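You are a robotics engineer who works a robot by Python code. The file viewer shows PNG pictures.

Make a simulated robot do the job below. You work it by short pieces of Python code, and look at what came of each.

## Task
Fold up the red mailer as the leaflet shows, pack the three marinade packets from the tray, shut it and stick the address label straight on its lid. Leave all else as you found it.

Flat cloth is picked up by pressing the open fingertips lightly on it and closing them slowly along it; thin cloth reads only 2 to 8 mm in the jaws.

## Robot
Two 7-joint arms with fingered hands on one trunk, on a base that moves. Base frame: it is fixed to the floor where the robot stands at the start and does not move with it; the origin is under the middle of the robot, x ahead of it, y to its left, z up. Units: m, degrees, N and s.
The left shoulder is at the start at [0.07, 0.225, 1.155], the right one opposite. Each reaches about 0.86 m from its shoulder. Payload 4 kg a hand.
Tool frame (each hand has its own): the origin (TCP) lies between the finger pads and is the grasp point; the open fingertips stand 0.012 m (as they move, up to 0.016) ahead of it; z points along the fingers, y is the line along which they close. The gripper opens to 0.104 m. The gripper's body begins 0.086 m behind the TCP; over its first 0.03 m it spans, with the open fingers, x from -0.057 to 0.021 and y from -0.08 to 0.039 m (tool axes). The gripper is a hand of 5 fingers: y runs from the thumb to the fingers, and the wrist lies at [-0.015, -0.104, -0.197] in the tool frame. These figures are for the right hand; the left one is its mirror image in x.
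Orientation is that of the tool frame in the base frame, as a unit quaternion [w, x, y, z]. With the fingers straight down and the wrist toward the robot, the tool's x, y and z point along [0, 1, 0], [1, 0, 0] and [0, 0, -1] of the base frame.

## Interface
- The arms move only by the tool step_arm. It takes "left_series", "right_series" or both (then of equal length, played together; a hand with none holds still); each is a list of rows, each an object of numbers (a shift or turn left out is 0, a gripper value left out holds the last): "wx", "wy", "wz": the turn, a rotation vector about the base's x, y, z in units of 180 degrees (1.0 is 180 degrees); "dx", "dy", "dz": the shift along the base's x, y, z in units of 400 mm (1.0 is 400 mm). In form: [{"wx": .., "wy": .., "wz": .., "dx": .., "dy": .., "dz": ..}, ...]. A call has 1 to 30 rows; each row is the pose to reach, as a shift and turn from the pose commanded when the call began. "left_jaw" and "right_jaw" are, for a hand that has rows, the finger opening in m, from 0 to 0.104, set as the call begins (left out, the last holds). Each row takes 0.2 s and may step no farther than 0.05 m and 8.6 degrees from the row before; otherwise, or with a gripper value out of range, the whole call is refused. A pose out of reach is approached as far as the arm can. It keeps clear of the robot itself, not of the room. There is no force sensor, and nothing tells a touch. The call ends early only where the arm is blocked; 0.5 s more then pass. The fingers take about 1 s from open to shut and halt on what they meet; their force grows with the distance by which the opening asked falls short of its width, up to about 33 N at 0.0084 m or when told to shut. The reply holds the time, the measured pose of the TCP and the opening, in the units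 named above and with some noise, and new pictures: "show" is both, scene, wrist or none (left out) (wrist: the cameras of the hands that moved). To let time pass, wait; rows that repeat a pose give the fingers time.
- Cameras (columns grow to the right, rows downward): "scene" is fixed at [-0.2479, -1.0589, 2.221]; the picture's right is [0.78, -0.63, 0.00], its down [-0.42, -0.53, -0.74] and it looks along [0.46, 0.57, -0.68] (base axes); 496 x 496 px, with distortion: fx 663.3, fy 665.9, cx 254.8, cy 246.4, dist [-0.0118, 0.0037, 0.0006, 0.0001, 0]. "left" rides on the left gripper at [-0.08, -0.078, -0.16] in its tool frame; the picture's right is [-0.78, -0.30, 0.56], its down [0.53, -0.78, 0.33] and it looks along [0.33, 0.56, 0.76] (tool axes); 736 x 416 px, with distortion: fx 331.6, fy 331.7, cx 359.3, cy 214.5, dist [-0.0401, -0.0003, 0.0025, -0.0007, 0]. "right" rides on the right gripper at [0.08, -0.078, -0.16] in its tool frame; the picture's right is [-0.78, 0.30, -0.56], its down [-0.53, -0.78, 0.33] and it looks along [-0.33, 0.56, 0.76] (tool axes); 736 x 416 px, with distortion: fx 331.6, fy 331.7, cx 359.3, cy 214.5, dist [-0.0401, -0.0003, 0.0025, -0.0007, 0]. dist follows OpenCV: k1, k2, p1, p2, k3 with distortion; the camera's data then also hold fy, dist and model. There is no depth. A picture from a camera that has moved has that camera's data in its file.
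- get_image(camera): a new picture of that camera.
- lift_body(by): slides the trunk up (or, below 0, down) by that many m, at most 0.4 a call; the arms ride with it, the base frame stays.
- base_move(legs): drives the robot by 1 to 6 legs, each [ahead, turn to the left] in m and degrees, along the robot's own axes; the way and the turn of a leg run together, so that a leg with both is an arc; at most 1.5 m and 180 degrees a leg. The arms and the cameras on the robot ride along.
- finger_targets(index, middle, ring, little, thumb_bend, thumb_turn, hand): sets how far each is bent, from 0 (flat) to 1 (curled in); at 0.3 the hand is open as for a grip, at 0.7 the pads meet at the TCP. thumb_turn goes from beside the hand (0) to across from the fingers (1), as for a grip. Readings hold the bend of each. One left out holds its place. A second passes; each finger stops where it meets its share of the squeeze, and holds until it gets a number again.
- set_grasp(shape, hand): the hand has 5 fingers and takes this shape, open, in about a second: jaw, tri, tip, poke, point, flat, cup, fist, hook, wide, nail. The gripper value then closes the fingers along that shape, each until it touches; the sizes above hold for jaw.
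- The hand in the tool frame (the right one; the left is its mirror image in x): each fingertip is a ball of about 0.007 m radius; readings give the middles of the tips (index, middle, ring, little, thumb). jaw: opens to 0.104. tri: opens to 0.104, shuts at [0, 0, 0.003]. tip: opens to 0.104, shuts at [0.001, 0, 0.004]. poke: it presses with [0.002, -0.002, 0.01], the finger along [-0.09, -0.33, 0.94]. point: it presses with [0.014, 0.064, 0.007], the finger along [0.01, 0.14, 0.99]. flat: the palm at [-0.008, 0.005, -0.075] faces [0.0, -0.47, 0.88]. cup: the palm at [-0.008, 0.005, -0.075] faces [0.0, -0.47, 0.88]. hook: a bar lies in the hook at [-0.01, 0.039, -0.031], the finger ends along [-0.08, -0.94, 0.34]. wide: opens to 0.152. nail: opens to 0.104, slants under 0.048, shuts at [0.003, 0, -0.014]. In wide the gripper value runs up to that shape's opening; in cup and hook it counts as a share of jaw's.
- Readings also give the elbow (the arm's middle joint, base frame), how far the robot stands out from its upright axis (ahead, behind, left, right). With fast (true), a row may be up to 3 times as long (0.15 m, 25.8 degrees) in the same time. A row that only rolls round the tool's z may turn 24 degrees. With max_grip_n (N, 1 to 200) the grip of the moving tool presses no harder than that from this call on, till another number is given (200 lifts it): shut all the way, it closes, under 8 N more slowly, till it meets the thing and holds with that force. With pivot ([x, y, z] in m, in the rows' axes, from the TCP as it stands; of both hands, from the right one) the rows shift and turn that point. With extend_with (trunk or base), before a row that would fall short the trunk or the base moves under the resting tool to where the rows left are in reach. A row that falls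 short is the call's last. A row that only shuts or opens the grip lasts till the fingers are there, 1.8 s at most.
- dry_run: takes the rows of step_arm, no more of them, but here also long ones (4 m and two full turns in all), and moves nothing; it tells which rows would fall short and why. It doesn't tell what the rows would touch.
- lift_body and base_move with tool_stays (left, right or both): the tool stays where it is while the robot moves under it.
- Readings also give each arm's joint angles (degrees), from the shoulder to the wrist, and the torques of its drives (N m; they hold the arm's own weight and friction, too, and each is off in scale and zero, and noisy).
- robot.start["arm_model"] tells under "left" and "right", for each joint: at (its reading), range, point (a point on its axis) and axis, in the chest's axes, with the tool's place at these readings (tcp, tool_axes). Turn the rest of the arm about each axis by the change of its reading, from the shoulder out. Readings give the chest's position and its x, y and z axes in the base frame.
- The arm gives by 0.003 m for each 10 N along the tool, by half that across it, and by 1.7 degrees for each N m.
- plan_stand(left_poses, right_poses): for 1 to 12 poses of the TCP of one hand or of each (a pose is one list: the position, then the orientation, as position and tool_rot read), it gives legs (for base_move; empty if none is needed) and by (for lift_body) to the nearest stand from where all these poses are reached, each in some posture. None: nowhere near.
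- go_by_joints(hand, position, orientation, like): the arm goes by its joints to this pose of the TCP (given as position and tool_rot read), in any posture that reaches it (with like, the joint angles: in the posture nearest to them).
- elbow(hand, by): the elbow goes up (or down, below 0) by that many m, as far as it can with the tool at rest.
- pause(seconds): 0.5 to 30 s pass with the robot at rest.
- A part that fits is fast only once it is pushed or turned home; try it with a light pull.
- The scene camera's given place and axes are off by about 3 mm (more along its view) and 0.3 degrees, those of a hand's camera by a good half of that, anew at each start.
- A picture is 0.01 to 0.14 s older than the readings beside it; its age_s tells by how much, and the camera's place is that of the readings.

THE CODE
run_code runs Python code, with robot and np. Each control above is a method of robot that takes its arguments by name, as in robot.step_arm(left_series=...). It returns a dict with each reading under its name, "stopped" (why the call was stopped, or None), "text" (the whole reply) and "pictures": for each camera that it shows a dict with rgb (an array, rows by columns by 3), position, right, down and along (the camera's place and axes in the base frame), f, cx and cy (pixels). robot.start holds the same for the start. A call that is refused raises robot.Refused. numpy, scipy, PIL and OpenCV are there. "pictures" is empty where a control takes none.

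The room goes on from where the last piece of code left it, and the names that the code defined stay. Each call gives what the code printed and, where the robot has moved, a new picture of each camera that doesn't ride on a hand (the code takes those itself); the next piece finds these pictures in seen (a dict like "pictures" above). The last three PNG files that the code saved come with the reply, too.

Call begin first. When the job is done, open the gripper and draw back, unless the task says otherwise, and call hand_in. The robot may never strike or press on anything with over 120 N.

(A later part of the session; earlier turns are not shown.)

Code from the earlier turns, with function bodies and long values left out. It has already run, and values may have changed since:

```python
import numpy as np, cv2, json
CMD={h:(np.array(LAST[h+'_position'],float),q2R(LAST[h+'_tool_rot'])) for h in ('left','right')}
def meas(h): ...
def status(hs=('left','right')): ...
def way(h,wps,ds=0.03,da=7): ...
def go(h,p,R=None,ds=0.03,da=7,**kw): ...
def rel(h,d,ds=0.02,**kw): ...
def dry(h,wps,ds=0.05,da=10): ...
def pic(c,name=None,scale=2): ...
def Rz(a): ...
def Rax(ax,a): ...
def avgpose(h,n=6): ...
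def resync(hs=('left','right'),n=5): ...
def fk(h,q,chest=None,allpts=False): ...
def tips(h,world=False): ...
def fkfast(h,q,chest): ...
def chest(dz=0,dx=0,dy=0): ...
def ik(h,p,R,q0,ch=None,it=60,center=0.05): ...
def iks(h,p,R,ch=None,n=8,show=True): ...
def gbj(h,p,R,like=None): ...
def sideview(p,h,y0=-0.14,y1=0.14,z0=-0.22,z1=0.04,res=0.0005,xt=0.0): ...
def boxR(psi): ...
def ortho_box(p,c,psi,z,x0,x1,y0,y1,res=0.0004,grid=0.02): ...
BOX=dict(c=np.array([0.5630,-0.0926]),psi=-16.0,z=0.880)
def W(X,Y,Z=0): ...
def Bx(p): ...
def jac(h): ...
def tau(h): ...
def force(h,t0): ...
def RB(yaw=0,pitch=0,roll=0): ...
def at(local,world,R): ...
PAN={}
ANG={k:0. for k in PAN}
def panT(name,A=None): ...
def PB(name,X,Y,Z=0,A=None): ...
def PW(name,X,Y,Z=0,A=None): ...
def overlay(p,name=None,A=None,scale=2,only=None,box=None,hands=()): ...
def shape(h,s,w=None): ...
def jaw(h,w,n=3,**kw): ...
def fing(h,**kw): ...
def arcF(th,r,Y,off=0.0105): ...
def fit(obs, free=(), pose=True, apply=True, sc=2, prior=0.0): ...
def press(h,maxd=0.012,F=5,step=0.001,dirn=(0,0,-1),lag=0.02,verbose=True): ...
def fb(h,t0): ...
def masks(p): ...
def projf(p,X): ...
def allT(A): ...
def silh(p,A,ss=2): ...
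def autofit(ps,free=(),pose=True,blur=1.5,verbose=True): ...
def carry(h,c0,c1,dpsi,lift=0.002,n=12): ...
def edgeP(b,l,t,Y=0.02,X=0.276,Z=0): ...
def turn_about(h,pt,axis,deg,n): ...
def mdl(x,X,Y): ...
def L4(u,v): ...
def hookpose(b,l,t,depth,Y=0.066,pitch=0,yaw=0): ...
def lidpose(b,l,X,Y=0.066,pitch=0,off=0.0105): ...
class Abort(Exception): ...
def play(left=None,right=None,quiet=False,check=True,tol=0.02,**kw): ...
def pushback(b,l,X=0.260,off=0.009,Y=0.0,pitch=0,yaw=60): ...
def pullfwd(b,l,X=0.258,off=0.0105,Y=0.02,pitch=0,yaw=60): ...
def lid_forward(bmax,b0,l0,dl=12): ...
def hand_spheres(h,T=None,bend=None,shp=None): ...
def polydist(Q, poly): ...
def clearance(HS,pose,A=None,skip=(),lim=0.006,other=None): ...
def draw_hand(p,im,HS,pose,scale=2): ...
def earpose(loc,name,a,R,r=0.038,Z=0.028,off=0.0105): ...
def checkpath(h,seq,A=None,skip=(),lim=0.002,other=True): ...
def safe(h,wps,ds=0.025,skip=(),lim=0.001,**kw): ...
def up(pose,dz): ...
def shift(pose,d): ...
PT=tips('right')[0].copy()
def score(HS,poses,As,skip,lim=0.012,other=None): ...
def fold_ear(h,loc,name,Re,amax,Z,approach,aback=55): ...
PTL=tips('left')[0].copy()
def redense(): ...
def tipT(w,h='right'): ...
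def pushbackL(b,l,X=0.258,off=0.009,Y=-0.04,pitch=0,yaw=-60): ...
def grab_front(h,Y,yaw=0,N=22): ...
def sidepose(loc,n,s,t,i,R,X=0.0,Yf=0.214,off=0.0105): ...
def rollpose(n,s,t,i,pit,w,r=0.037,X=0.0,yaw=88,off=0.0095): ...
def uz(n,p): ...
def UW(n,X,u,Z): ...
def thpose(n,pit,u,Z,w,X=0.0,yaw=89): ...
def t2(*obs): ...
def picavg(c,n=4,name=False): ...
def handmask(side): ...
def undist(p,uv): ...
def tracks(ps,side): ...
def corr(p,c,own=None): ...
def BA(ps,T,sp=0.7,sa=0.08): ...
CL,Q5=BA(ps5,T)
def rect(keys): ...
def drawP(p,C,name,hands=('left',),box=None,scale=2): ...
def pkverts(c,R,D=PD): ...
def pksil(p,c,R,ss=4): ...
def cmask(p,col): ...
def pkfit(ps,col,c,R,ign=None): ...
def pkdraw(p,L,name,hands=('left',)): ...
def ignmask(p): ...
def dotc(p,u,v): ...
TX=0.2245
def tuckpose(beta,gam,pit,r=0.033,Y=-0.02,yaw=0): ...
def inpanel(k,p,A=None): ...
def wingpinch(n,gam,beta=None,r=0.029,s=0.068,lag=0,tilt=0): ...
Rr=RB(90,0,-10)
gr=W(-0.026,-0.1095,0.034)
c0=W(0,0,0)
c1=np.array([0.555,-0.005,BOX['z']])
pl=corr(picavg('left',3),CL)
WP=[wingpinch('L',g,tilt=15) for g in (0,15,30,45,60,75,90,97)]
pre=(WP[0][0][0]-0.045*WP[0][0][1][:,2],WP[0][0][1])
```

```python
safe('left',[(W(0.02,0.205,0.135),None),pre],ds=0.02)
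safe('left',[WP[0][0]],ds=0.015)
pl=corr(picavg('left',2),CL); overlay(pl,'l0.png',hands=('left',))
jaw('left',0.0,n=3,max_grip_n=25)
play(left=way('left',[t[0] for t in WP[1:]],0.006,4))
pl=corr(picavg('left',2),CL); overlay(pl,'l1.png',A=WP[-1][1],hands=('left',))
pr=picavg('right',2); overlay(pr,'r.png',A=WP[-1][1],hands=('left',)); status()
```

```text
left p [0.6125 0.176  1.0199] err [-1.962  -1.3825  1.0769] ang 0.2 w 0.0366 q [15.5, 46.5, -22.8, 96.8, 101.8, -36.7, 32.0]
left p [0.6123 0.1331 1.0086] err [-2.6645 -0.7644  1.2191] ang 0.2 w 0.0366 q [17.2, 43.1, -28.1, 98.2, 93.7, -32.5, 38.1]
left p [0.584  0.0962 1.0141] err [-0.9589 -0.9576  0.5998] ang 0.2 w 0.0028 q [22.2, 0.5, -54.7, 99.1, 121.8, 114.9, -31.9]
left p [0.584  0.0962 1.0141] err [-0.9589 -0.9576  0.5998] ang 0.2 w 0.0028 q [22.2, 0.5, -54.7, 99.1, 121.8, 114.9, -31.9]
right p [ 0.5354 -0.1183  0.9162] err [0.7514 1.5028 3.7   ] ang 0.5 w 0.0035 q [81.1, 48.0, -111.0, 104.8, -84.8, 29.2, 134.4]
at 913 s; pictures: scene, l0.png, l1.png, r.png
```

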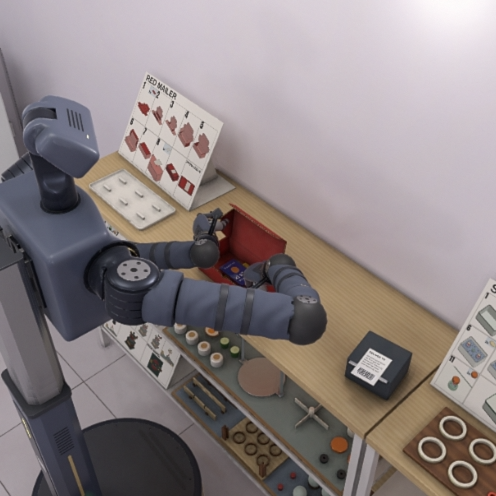

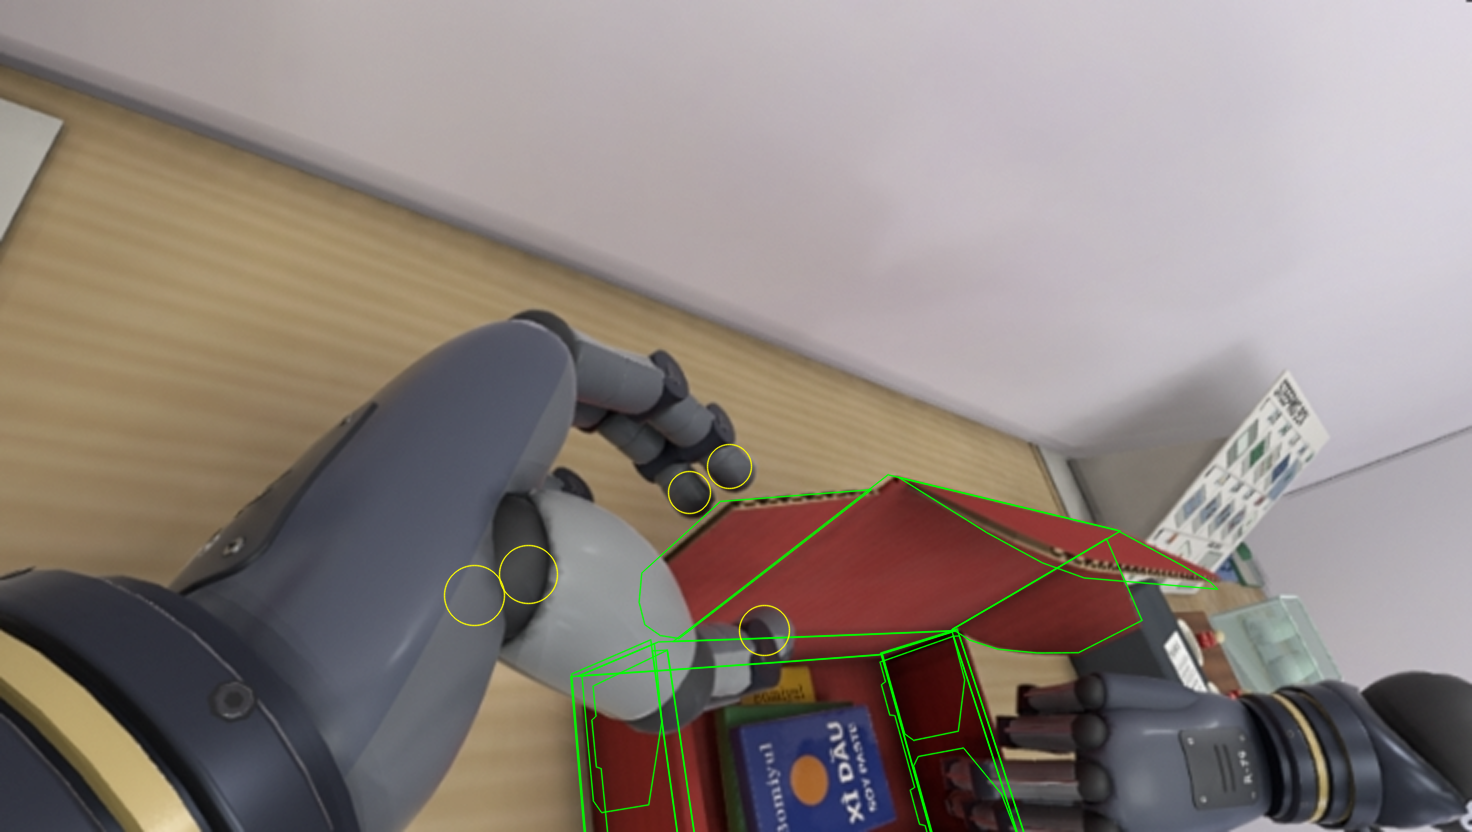

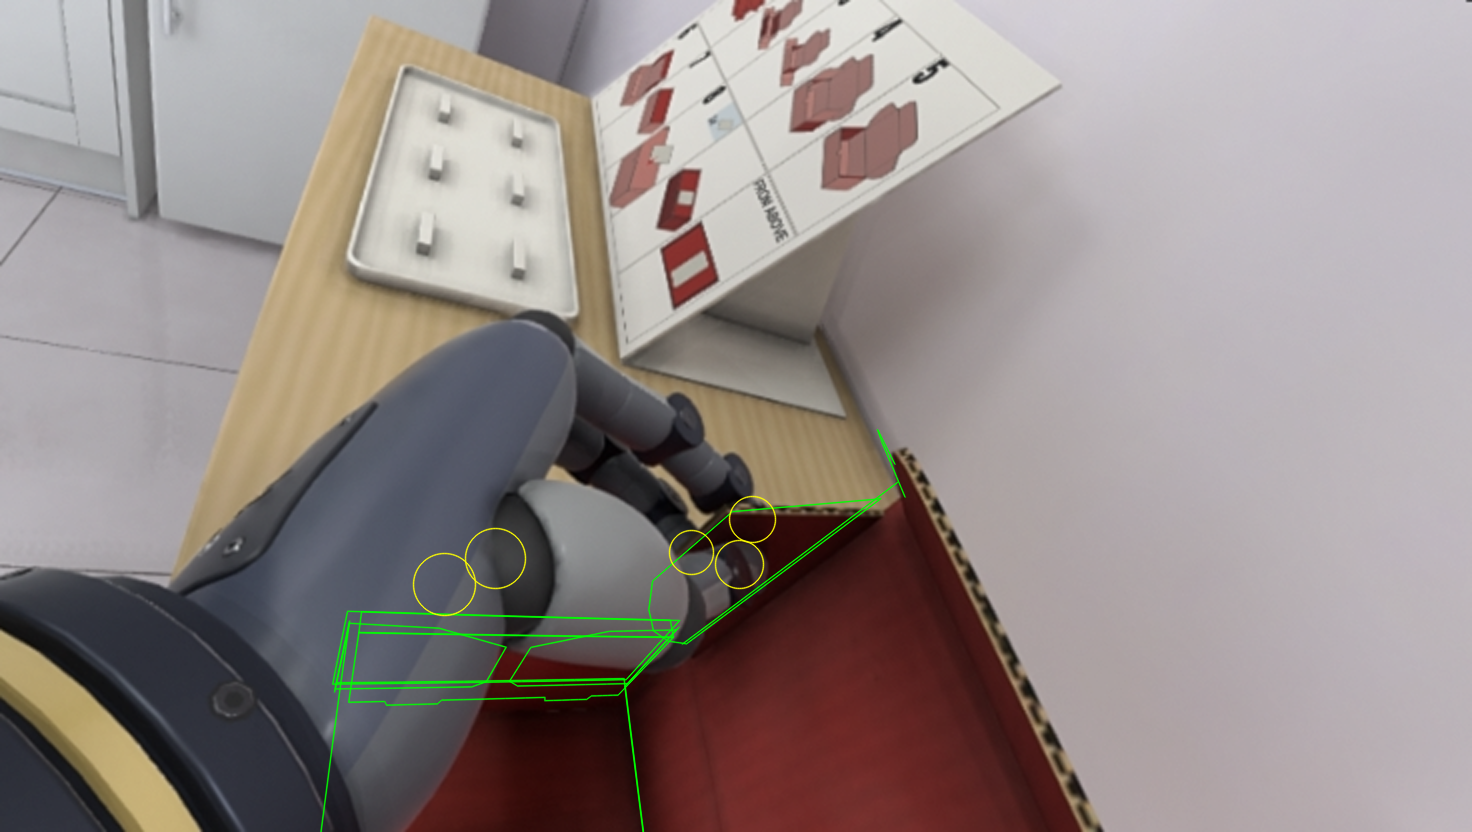

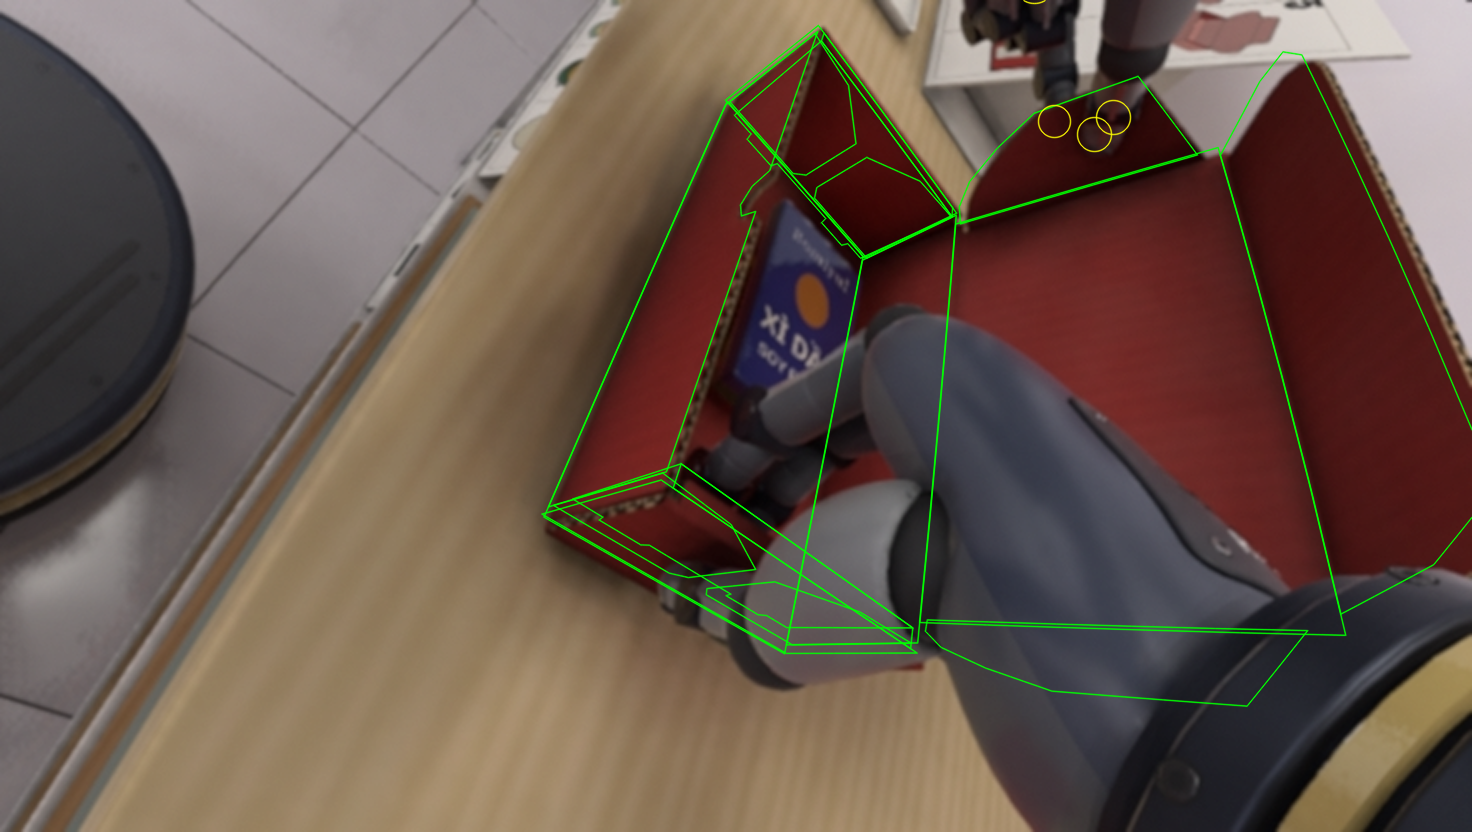

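```python
back=[wingpinch('L',g,tilt=15)[0] for g in (80,68,56)]
play(left=way('left',back,0.008,5))
jaw('left',0.035,n=3,max_grip_n=200)
ANG['wingL']=52
p0,R0=CMD['left']
wps=[(p0-0.03*R0[:,2]+[0,0.006,0],R0),(W(-0.01,0.19,0.14),RB(-70,20))]
print(dry('left',way('left',wps,0.02))[:300])
safe('left',wps,ds=0.02)
rel('right',[0,0,0.003],quiet=True)
jaw('right',0.036,n=3,max_grip_n=200)
p0,R0=CMD['right']
safe('right',[(p0-0.06*R0[:,2],R0),(W(-0.03,-0.19,0.13),RB(70,20))],ds=0.02)
pl=corr(picavg('left',3),CL); pr=picavg('right',3)
autofit([pl,pr],['lid','tuck','wingR','wingL']); overlay(pr,'r.png'); overlay(pl,'l.png');
```

```text
left p [0.5875 0.1177 1.0131] err [-1.9153 -1.3338  0.7005] ang 0.2 w 0.0011 q [12.1, 28.5, -45.7, 124.4, 151.3, 75.7, -38.7]
every row is in reach
left fingertips at the last pose, as now bent (base frame): [[0.531, 0.158, 1.028], [0.547, 0.166, 1.028], [0.542, 0.218, 1.072], [0.551, 0.225, 1.079], [0.52, 0.205, 1.013]]
left p [0.5294 0.1867 1.0227] err [-1.4475  1.8086  0.2   ] ang 0.3 w 0.0371 q [79.4, 71.6, -100.4, 113.2, 127.3, -25.7, -59.0]
right p [ 0.5339 -0.1926  1.0143] err [-0.349   3.0194  1.8   ] ang 0.4 w 0.0356 q [73.6, 69.9, -93.7, 107.4, -46.6, 34.5, 110.4]
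c [ 0.553  -0.0086] psi 3.9 {'lid': -11.4, 'tuck': 61.6, 'wingR': 54.0, 'wingL': 45.3} rms 0.042
at 927 s; pictures: scene, r.png, l.png
```

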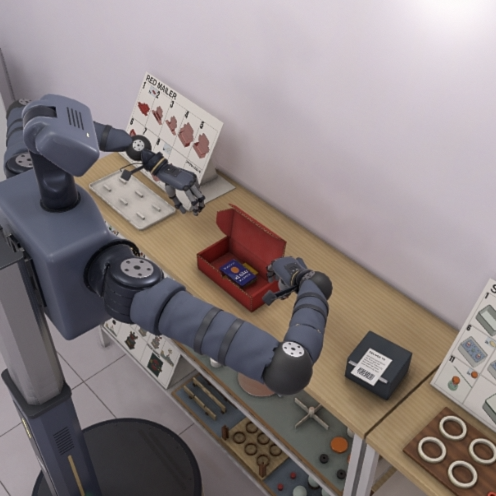

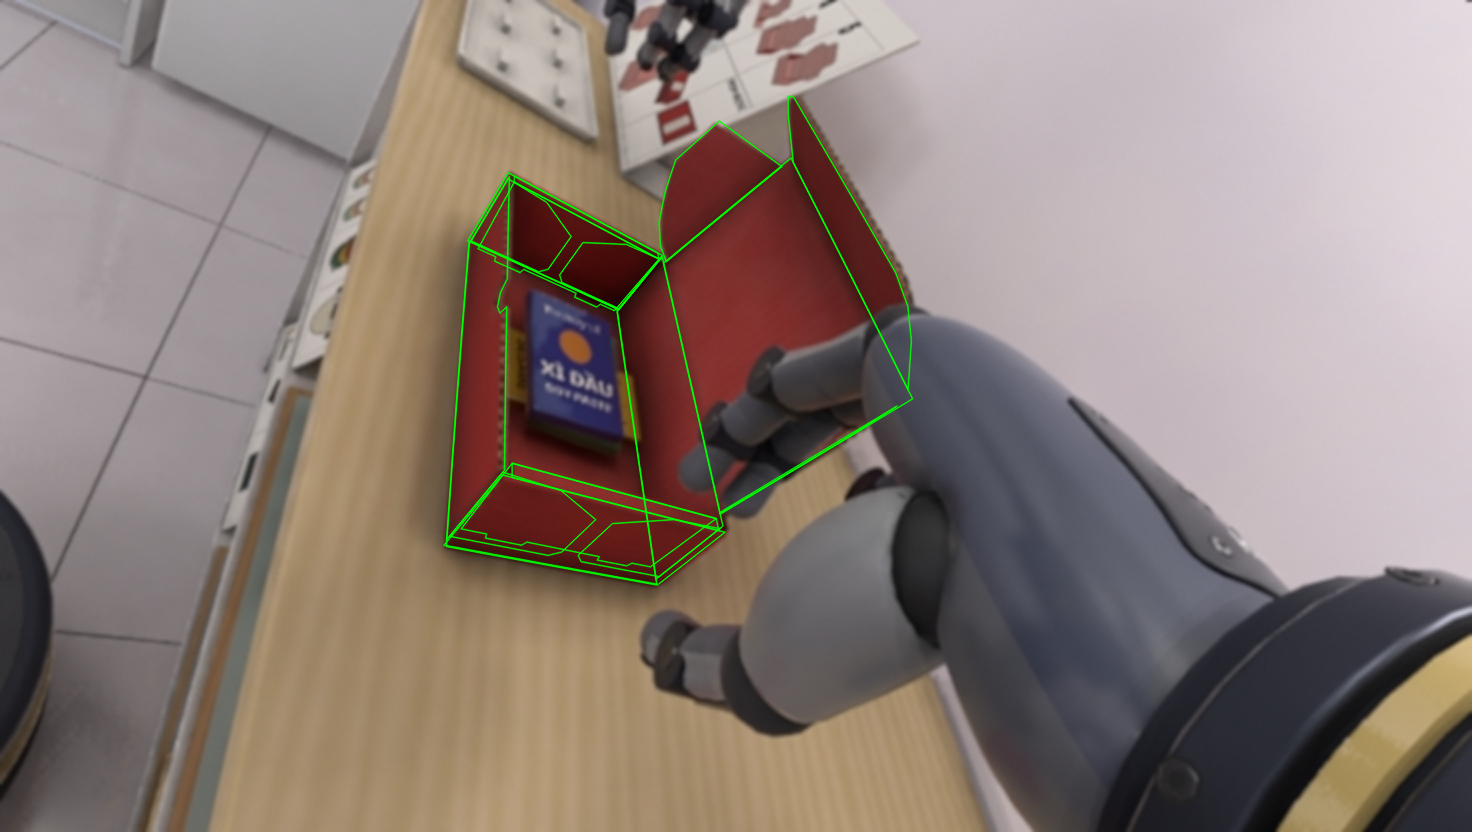

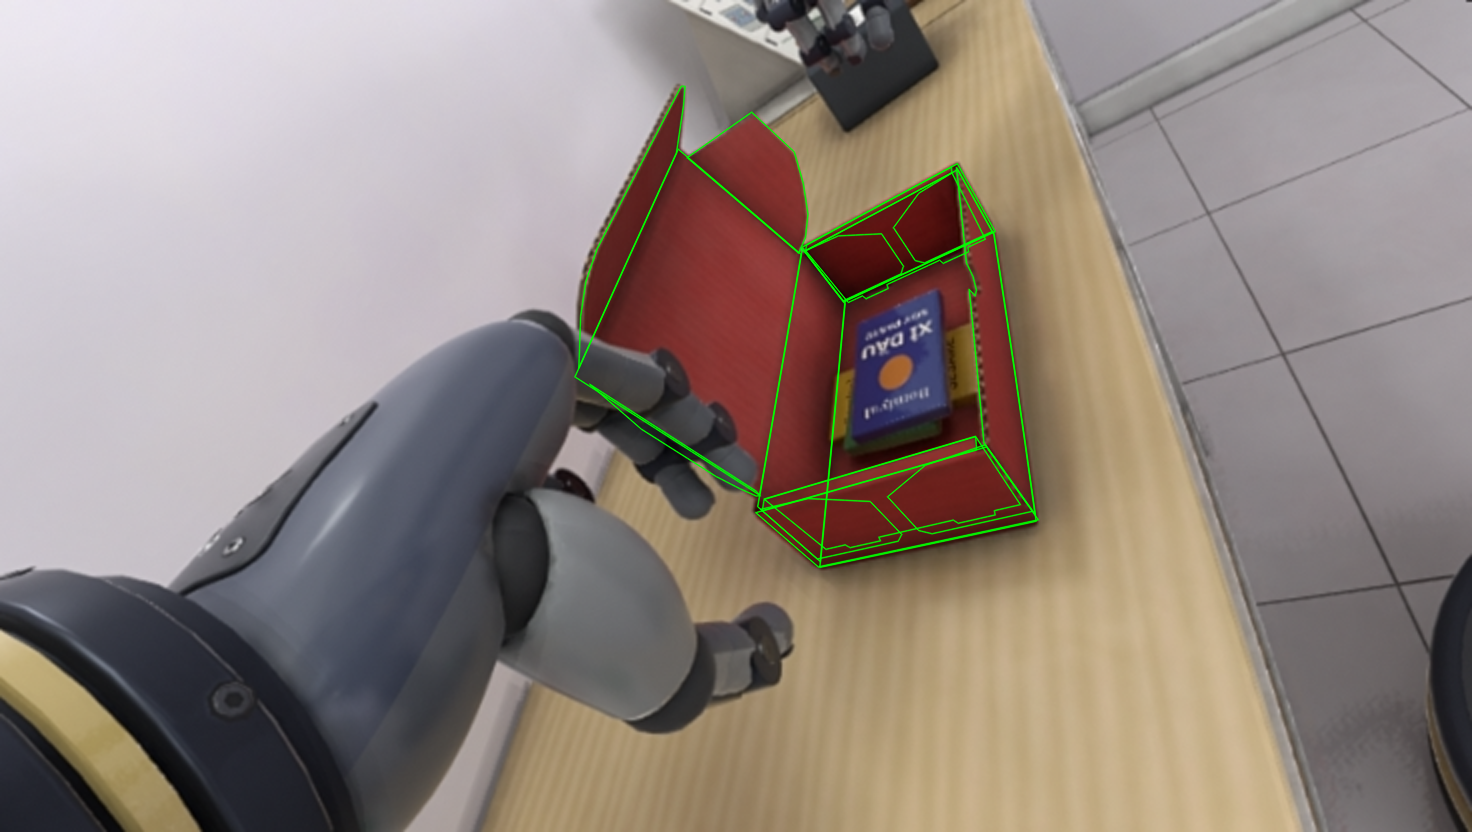

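```python
import inspect
print(BOX, ANG)
print(status())
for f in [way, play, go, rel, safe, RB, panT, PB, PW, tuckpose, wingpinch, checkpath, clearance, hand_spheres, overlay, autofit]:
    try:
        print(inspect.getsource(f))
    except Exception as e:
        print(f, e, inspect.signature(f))
print(PAN.keys())
pl=pic('left','l.png'); pr=pic('right','r.png'); ps=pic('scene','s.png')
```

```text
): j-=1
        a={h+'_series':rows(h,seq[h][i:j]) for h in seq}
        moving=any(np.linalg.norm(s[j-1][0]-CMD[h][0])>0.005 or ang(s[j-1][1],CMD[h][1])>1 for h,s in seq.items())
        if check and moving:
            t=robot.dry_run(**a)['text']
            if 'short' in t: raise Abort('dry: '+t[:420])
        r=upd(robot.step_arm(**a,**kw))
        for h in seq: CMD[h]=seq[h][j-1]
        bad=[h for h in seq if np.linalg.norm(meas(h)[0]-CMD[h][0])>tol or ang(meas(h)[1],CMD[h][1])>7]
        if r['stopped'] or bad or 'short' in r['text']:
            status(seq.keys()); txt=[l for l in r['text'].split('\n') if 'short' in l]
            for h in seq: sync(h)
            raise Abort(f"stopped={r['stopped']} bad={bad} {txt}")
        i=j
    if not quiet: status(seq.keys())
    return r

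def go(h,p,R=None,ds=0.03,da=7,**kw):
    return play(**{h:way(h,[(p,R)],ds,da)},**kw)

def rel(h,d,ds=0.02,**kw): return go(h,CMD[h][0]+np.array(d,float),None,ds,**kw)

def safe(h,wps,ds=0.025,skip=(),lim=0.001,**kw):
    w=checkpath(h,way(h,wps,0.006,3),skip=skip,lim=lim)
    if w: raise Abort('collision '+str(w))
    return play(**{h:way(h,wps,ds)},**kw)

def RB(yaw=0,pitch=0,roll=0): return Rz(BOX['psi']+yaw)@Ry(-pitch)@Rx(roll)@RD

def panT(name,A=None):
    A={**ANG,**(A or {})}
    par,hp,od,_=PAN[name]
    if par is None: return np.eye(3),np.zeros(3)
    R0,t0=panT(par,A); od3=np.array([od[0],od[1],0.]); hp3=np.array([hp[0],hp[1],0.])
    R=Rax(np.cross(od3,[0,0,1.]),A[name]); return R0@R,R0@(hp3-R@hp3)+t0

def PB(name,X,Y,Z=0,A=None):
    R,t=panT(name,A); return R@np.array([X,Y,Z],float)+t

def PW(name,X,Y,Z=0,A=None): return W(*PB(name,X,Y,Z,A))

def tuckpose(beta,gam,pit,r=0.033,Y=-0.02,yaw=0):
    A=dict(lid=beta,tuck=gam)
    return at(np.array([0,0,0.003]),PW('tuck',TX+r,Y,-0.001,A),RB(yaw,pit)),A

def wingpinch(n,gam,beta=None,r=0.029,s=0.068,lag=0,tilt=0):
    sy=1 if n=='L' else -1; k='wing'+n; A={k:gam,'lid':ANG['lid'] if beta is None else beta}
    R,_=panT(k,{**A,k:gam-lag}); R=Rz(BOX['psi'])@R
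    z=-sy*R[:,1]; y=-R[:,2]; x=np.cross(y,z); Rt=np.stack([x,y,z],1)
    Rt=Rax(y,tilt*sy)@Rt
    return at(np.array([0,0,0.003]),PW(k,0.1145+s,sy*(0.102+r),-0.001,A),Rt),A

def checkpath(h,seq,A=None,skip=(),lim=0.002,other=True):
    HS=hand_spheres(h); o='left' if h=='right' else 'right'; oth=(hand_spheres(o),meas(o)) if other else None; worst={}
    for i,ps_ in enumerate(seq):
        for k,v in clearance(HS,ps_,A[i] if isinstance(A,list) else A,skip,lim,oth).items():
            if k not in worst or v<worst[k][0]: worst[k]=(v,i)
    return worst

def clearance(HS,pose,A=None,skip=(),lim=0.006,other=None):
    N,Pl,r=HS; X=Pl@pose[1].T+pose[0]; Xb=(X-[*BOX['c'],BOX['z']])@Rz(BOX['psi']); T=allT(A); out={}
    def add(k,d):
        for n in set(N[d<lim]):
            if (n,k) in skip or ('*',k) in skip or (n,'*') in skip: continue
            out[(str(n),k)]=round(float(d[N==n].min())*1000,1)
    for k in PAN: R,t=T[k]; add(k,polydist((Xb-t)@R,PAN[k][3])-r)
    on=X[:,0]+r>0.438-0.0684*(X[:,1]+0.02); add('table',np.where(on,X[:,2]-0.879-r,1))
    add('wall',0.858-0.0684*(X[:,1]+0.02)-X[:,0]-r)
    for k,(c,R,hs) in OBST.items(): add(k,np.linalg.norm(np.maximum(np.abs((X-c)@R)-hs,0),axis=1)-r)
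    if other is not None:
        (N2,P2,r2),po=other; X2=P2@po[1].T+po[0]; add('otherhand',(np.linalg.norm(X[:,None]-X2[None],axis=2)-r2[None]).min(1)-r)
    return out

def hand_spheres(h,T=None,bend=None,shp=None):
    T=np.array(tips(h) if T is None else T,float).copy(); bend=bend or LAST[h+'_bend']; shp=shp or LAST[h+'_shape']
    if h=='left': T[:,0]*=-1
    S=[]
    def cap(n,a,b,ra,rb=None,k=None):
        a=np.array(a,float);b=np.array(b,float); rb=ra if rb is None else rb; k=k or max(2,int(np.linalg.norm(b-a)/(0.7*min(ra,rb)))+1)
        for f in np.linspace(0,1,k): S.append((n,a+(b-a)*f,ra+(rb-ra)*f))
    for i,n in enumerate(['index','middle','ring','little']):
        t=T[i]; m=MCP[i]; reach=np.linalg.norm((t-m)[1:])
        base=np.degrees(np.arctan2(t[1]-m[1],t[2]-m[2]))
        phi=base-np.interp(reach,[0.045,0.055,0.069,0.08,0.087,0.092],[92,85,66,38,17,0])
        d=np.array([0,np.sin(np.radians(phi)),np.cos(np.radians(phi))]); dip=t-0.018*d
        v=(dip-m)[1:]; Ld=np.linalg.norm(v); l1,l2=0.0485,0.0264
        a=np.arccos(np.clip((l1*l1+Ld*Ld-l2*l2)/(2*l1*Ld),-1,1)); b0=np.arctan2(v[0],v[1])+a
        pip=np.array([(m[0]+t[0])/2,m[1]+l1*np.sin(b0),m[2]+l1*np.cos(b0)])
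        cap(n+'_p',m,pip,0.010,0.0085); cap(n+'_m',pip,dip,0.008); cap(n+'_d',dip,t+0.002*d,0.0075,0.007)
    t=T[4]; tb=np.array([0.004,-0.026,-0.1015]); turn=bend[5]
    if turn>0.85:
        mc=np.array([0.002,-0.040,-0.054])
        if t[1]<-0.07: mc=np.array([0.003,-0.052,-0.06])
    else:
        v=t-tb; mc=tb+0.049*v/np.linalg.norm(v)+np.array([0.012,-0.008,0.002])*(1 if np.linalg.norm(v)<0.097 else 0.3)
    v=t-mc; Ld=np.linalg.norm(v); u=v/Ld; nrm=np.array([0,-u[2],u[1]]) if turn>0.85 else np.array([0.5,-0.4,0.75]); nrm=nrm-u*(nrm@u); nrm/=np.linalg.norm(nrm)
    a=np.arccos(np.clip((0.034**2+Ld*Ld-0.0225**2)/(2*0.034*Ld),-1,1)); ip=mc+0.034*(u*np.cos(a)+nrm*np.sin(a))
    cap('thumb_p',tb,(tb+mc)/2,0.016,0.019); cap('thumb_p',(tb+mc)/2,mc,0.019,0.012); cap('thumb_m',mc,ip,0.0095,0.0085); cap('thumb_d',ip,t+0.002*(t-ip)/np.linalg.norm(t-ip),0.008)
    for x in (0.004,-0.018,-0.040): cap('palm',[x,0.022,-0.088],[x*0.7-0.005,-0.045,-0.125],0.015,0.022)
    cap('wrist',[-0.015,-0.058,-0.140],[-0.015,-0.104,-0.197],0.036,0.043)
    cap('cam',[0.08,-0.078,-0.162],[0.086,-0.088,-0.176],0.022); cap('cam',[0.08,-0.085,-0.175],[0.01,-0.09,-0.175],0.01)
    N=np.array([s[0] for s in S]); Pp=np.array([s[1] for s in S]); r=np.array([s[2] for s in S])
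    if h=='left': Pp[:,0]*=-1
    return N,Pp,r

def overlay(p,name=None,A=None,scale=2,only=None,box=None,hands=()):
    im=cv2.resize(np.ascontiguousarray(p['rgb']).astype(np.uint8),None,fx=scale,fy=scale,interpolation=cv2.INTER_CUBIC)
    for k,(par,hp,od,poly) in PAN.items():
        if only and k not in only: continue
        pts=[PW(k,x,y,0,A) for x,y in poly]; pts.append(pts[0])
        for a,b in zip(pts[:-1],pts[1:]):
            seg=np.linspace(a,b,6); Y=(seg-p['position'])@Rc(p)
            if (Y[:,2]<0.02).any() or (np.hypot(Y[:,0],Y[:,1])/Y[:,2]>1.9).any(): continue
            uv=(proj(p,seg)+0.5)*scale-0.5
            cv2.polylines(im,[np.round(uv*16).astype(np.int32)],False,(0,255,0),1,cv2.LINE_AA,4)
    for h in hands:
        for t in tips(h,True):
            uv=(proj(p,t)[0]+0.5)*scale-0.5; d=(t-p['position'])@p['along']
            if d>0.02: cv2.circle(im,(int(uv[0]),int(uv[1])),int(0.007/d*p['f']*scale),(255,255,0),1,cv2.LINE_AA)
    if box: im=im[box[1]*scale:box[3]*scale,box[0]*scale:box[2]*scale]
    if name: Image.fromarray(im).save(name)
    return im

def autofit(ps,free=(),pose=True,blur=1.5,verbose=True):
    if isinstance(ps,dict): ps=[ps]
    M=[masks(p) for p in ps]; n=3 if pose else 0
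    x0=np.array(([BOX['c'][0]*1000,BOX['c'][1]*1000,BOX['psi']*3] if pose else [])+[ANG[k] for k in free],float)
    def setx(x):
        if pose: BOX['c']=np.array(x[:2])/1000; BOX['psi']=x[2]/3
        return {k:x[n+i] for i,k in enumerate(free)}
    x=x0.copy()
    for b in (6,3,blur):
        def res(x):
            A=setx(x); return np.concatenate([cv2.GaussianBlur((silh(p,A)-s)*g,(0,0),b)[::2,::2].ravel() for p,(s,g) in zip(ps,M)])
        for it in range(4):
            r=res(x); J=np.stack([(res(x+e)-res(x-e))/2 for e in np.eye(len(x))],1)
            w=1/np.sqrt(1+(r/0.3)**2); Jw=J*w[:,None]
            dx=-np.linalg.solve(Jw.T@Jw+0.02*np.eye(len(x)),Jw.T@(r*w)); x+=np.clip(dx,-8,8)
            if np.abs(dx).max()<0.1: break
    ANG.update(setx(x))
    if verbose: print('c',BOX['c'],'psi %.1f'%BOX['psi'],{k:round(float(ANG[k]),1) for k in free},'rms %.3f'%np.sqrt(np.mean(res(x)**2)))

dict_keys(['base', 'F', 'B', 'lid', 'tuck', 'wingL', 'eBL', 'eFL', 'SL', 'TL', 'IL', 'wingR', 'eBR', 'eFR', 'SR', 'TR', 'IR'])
at 927 s; pictures: l.png, r.png, s.png
```

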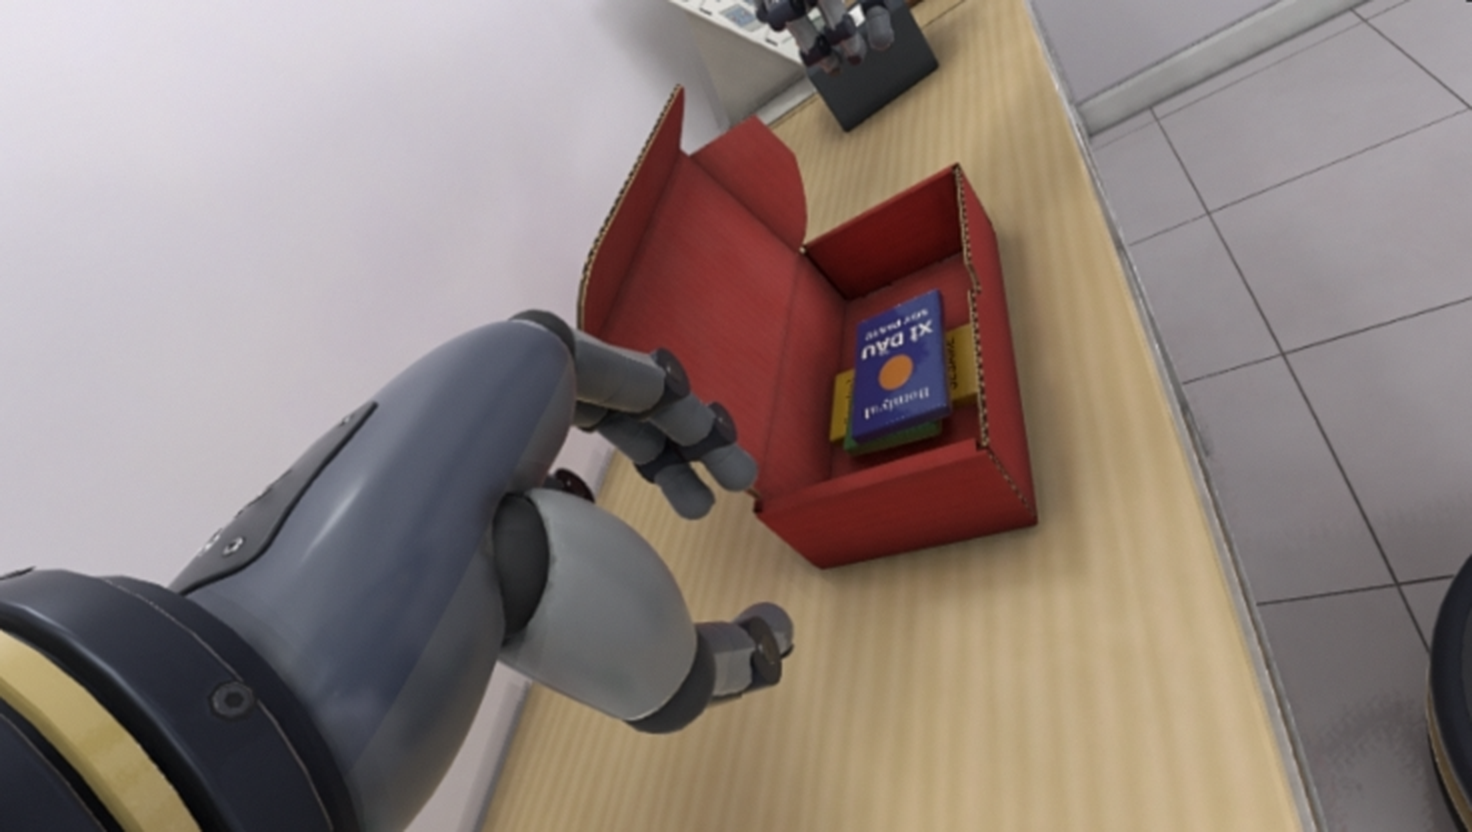

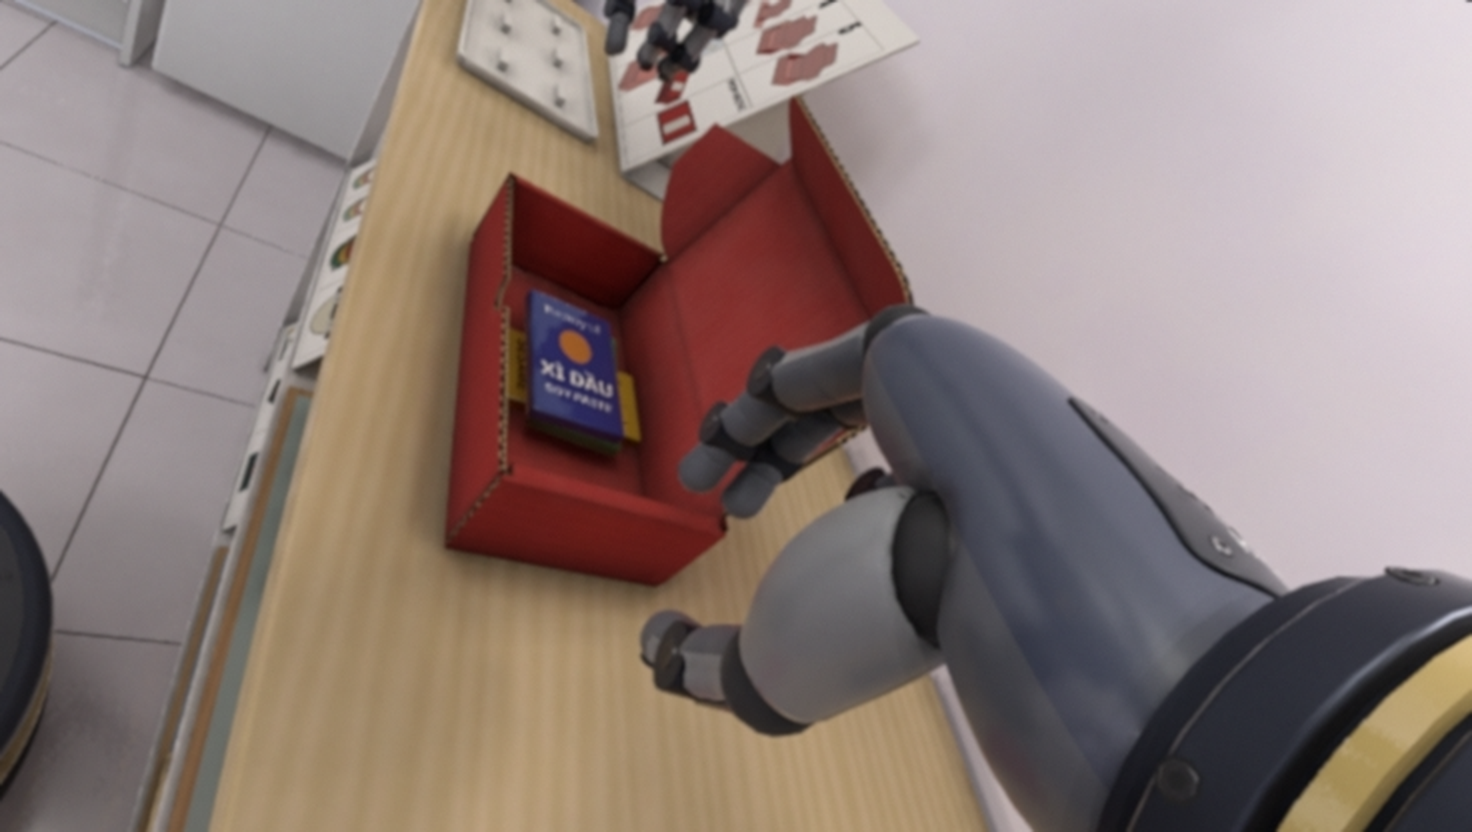

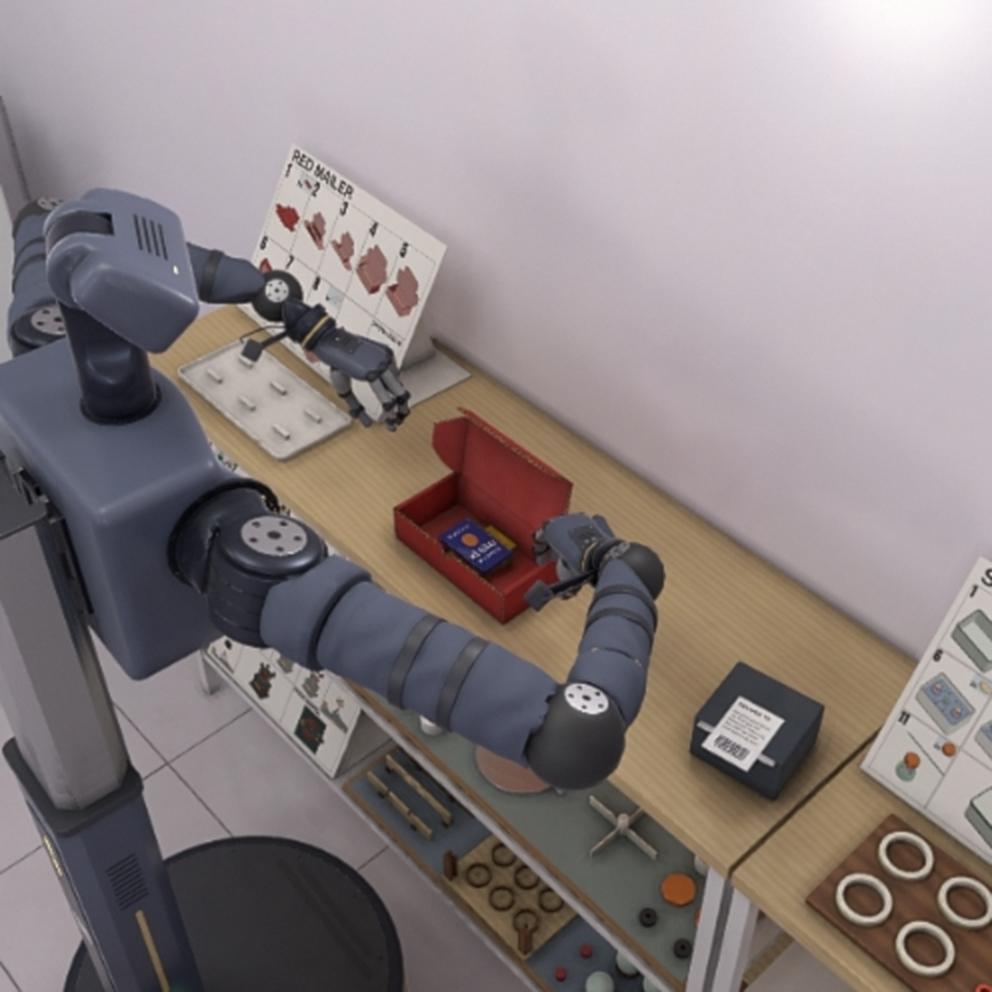

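```python
print(BOX, {k:round(float(v),1) for k,v in ANG.items()})
status()
for k in ['lid','tuck','wingL','wingR','B','F','IL','TL','SL']: print(k,PAN[k])
print(PT,PTL,TX)
overlay(pl,'ol.png',hands=('left','right')); overlay(pr,'or.png',hands=('left','right'))
```

```text
{'c': array([ 0.553 , -0.0086]), 'psi': np.float64(3.879522090595579), 'z': 0.8825} {'base': 0.0, 'F': 90.0, 'B': 90.0, 'lid': -11.4, 'tuck': 61.6, 'wingL': 45.3, 'eBL': 90.0, 'eFL': 90.0, 'SL': 90.0, 'TL': 90.0, 'IL': 89.0, 'wingR': 54.0, 'eBR': 90.0, 'eFR': 90.0, 'SR': 90.0, 'TR': 90.0, 'IR': 89.0}
left p [0.5309 0.1855 1.0222] err [ 0.0525  0.6086 -0.3   ] ang 0.3 w 0.0371 q [79.3, 71.6, -100.4, 113.2, 127.4, -25.6, -58.9]
right p [ 0.5339 -0.1926  1.0143] err [-0.349   3.0194  1.8   ] ang 0.4 w 0.0356 q [73.6, 69.9, -93.7, 107.4, -46.6, 34.5, 110.4]
lid ('B', (0.1145, 0), (1, 0), [(0.1145, -0.103), (0.1145, 0.103), (0.2245, 0.103), (0.2245, -0.103)])
tuck ('lid', (0.2245, 0), (1, 0), [(0.2245, -0.0975), (0.2245, 0.0975), (0.256, 0.0975), (0.27, 0.092), (0.276, 0.078), (0.276, -0.078), (0.27, -0.092), (0.256, -0.0975)])
wingL ('lid', (0, 0.102), (0, 1), [(0.117, 0.102), (0.12, 0.113), (0.129, 0.126), (0.145, 0.139), (0.163, 0.15), (0.201, 0.15), (0.217, 0.102)])
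wingR ('lid', (0, -0.102), (0, -1), [(0.117, -0.102), (0.12, -0.113), (0.129, -0.126), (0.145, -0.139), (0.163, -0.15), (0.201, -0.15), (0.217, -0.102)])
B ('base', (0.057, 0), (1, 0), [(0.057, -0.11), (0.057, 0.11), (0.1145, 0.11), (0.1145, -0.11)])
F ('base', (-0.057, 0), (-1, 0), [(-0.057, -0.11), (-0.057, 0.11), (-0.1135, 0.11), (-0.1135, 0.011), (-0.106, 0.008), (-0.103, 0), (-0.106, -0.008), (-0.1135, -0.011), (-0.1135, -0.11)])
IL ('TL', (0, 0.177), (0, 1), [(-0.054, 0.177), (0.054, 0.177), (0.052, 0.231), (0.04, 0.231), (0.039, 0.2345), (0.021, 0.2345), (0.02, 0.231), (-0.02, 0.231), (-0.021, 0.2345), (-0.039, 0.2345), (-0.04, 0.231), (-0.052, 0.231)])
TL ('SL', (0, 0.17), (0, 1), [(-0.054, 0.17), (0.054, 0.17), (0.054, 0.177), (-0.054, 0.177)])
SL ('base', (0, 0.113), (0, 1), [(-0.058, 0.113), (0.058, 0.113), (0.058, 0.17), (-0.058, 0.17)])
[0.0126 0.0632 0.0007] [-0.0138  0.0638 -0.001 ] 0.2245
at 927 s; pictures: ol.png, or.png
```

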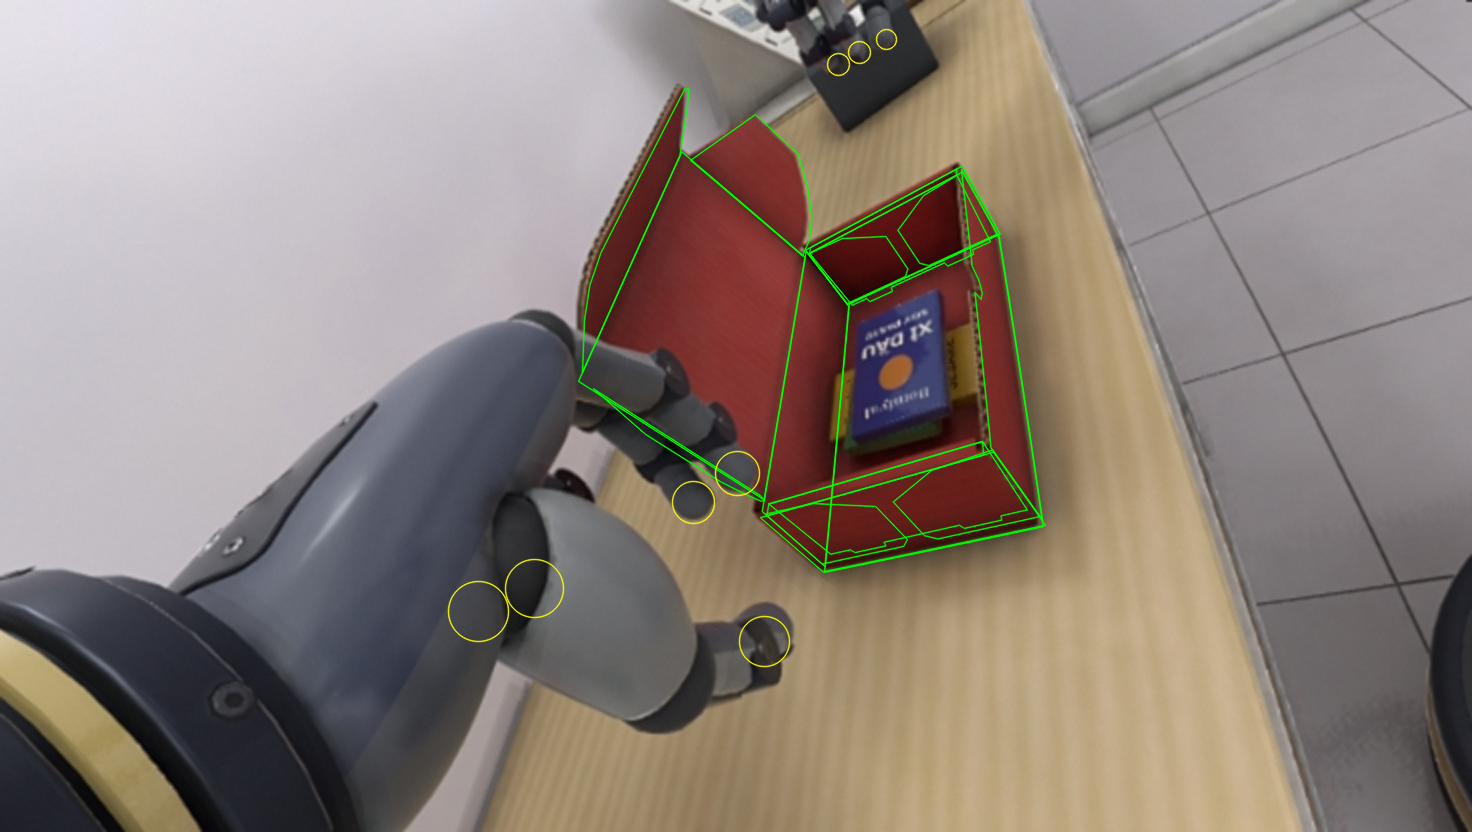

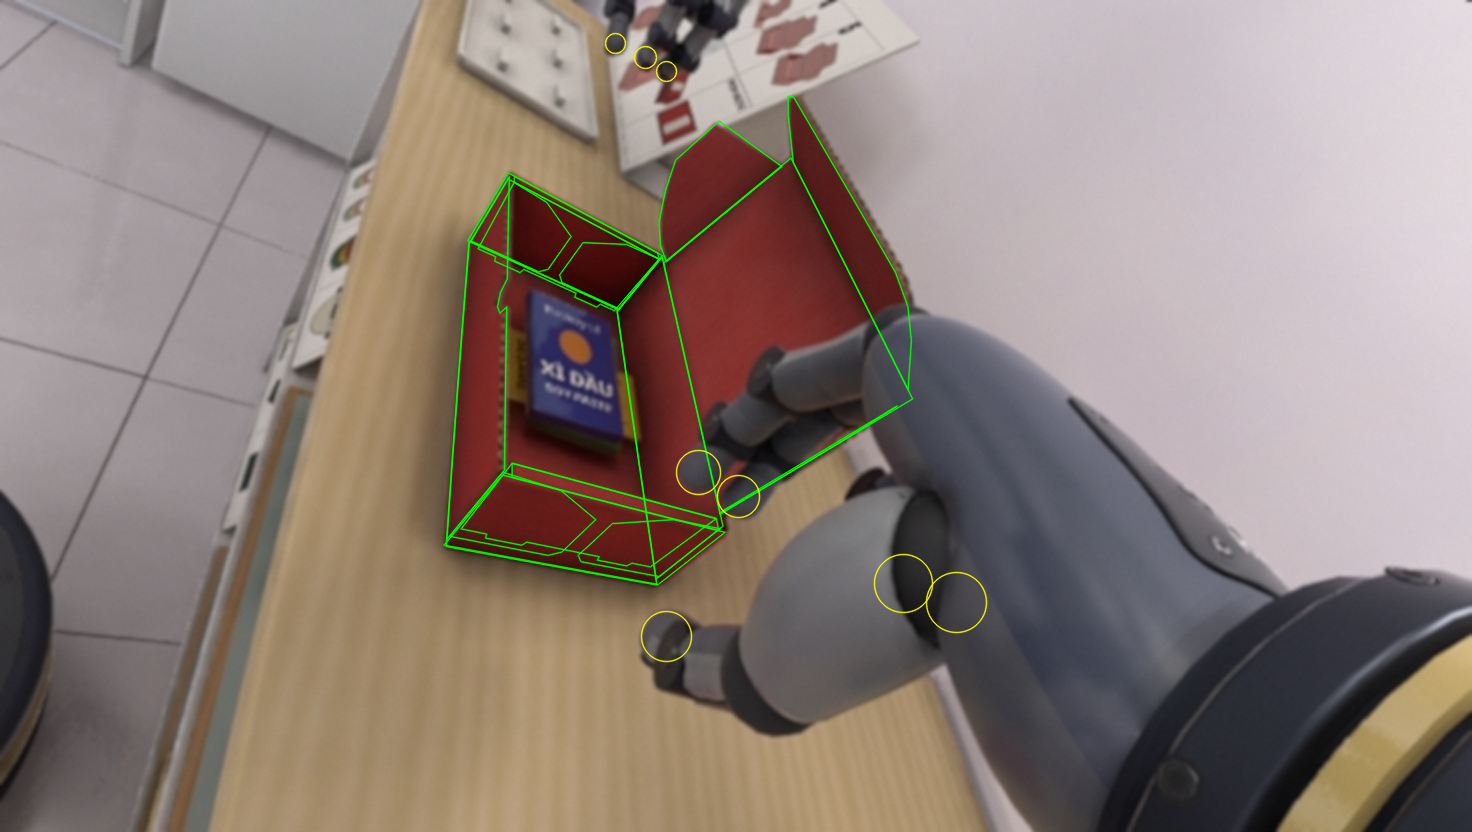

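```python
def wingtip(n,gam,beta,s=0.072,w=0.032,off=0.009):
    sy=1 if n=='L' else -1; k='wing'+n; A={k:gam,'lid':beta}
    return PW(k,0.1145+s,sy*(0.102+w),-off,A)
RW={'right':RB(0,18,25),'left':RB(0,18,-25)}
LP={'right':PT,'left':PTL}
def wpose(h,gam,beta,s=0.072,w=0.032,off=0.009,R=None):
    return at(LP[h],wingtip('R' if h=='right' else 'L',gam,beta,s,w,off),RW[h] if R is None else R)
for h in ('right','left'):
    g0=ANG['wingR' if h=='right' else 'wingL']
    pre=wpose(h,g0,-11.4,w=0.038,off=0.025)
    up=(pre[0]+[0,(-0.03 if h=='right' else 0.03),0.0],pre[1])
    wps=[up,pre]+[wpose(h,g,-11.4,w=0.038-0.006*(g-g0)/(96-g0)) for g in np.linspace(g0,96,4)]+[wpose(h,96,b) for b in (0,20,40,52)]
    print(h,[np.round(Bx(w[0]),3) for w in wps])
    print(dry(h,wps)[:700])
```

```text
right [array([-0.005, -0.186,  0.107]), array([-0.003, -0.156,  0.107]), array([-0.012, -0.143,  0.109]), array([-0.017, -0.136,  0.11 ]), array([-0.019, -0.127,  0.11 ]), array([-0.02 , -0.119,  0.111]), array([-0.034, -0.119,  0.106]), array([-0.057, -0.119,  0.09 ]), array([-0.073, -0.119,  0.068]), array([-0.079, -0.119,  0.052])]
every row is in reach
right fingertips at the last pose, as now bent (base frame): [[0.505, -0.12, 0.942], [0.509, -0.136, 0.936], [0.467, -0.179, 0.97], [0.467, -0.192, 0.972], [0.459, -0.132, 0.924]]
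left [array([0.005, 0.189, 0.104]), array([0.003, 0.159, 0.104]), array([-0.008,  0.147,  0.106]), array([-0.014,  0.139,  0.107]), array([-0.018,  0.129,  0.108]), array([-0.019,  0.12 ,  0.108]), array([-0.034,  0.12 ,  0.103]), array([-0.057,  0.12 ,  0.088]), array([-0.073,  0.12 ,  0.065]), array([-0.079,  0.12 ,  0.05 ])]
every row is in reach
left fingertips at the last pose, as now bent (base frame): [[0.49, 0.097, 0.941], [0.491, 0.113, 0.934], [0.443, 0.15, 0.969], [0.441, 0.162, 0.969], [0.442, 0.103, 0.923]]
at 927 s; pictures: scene
```

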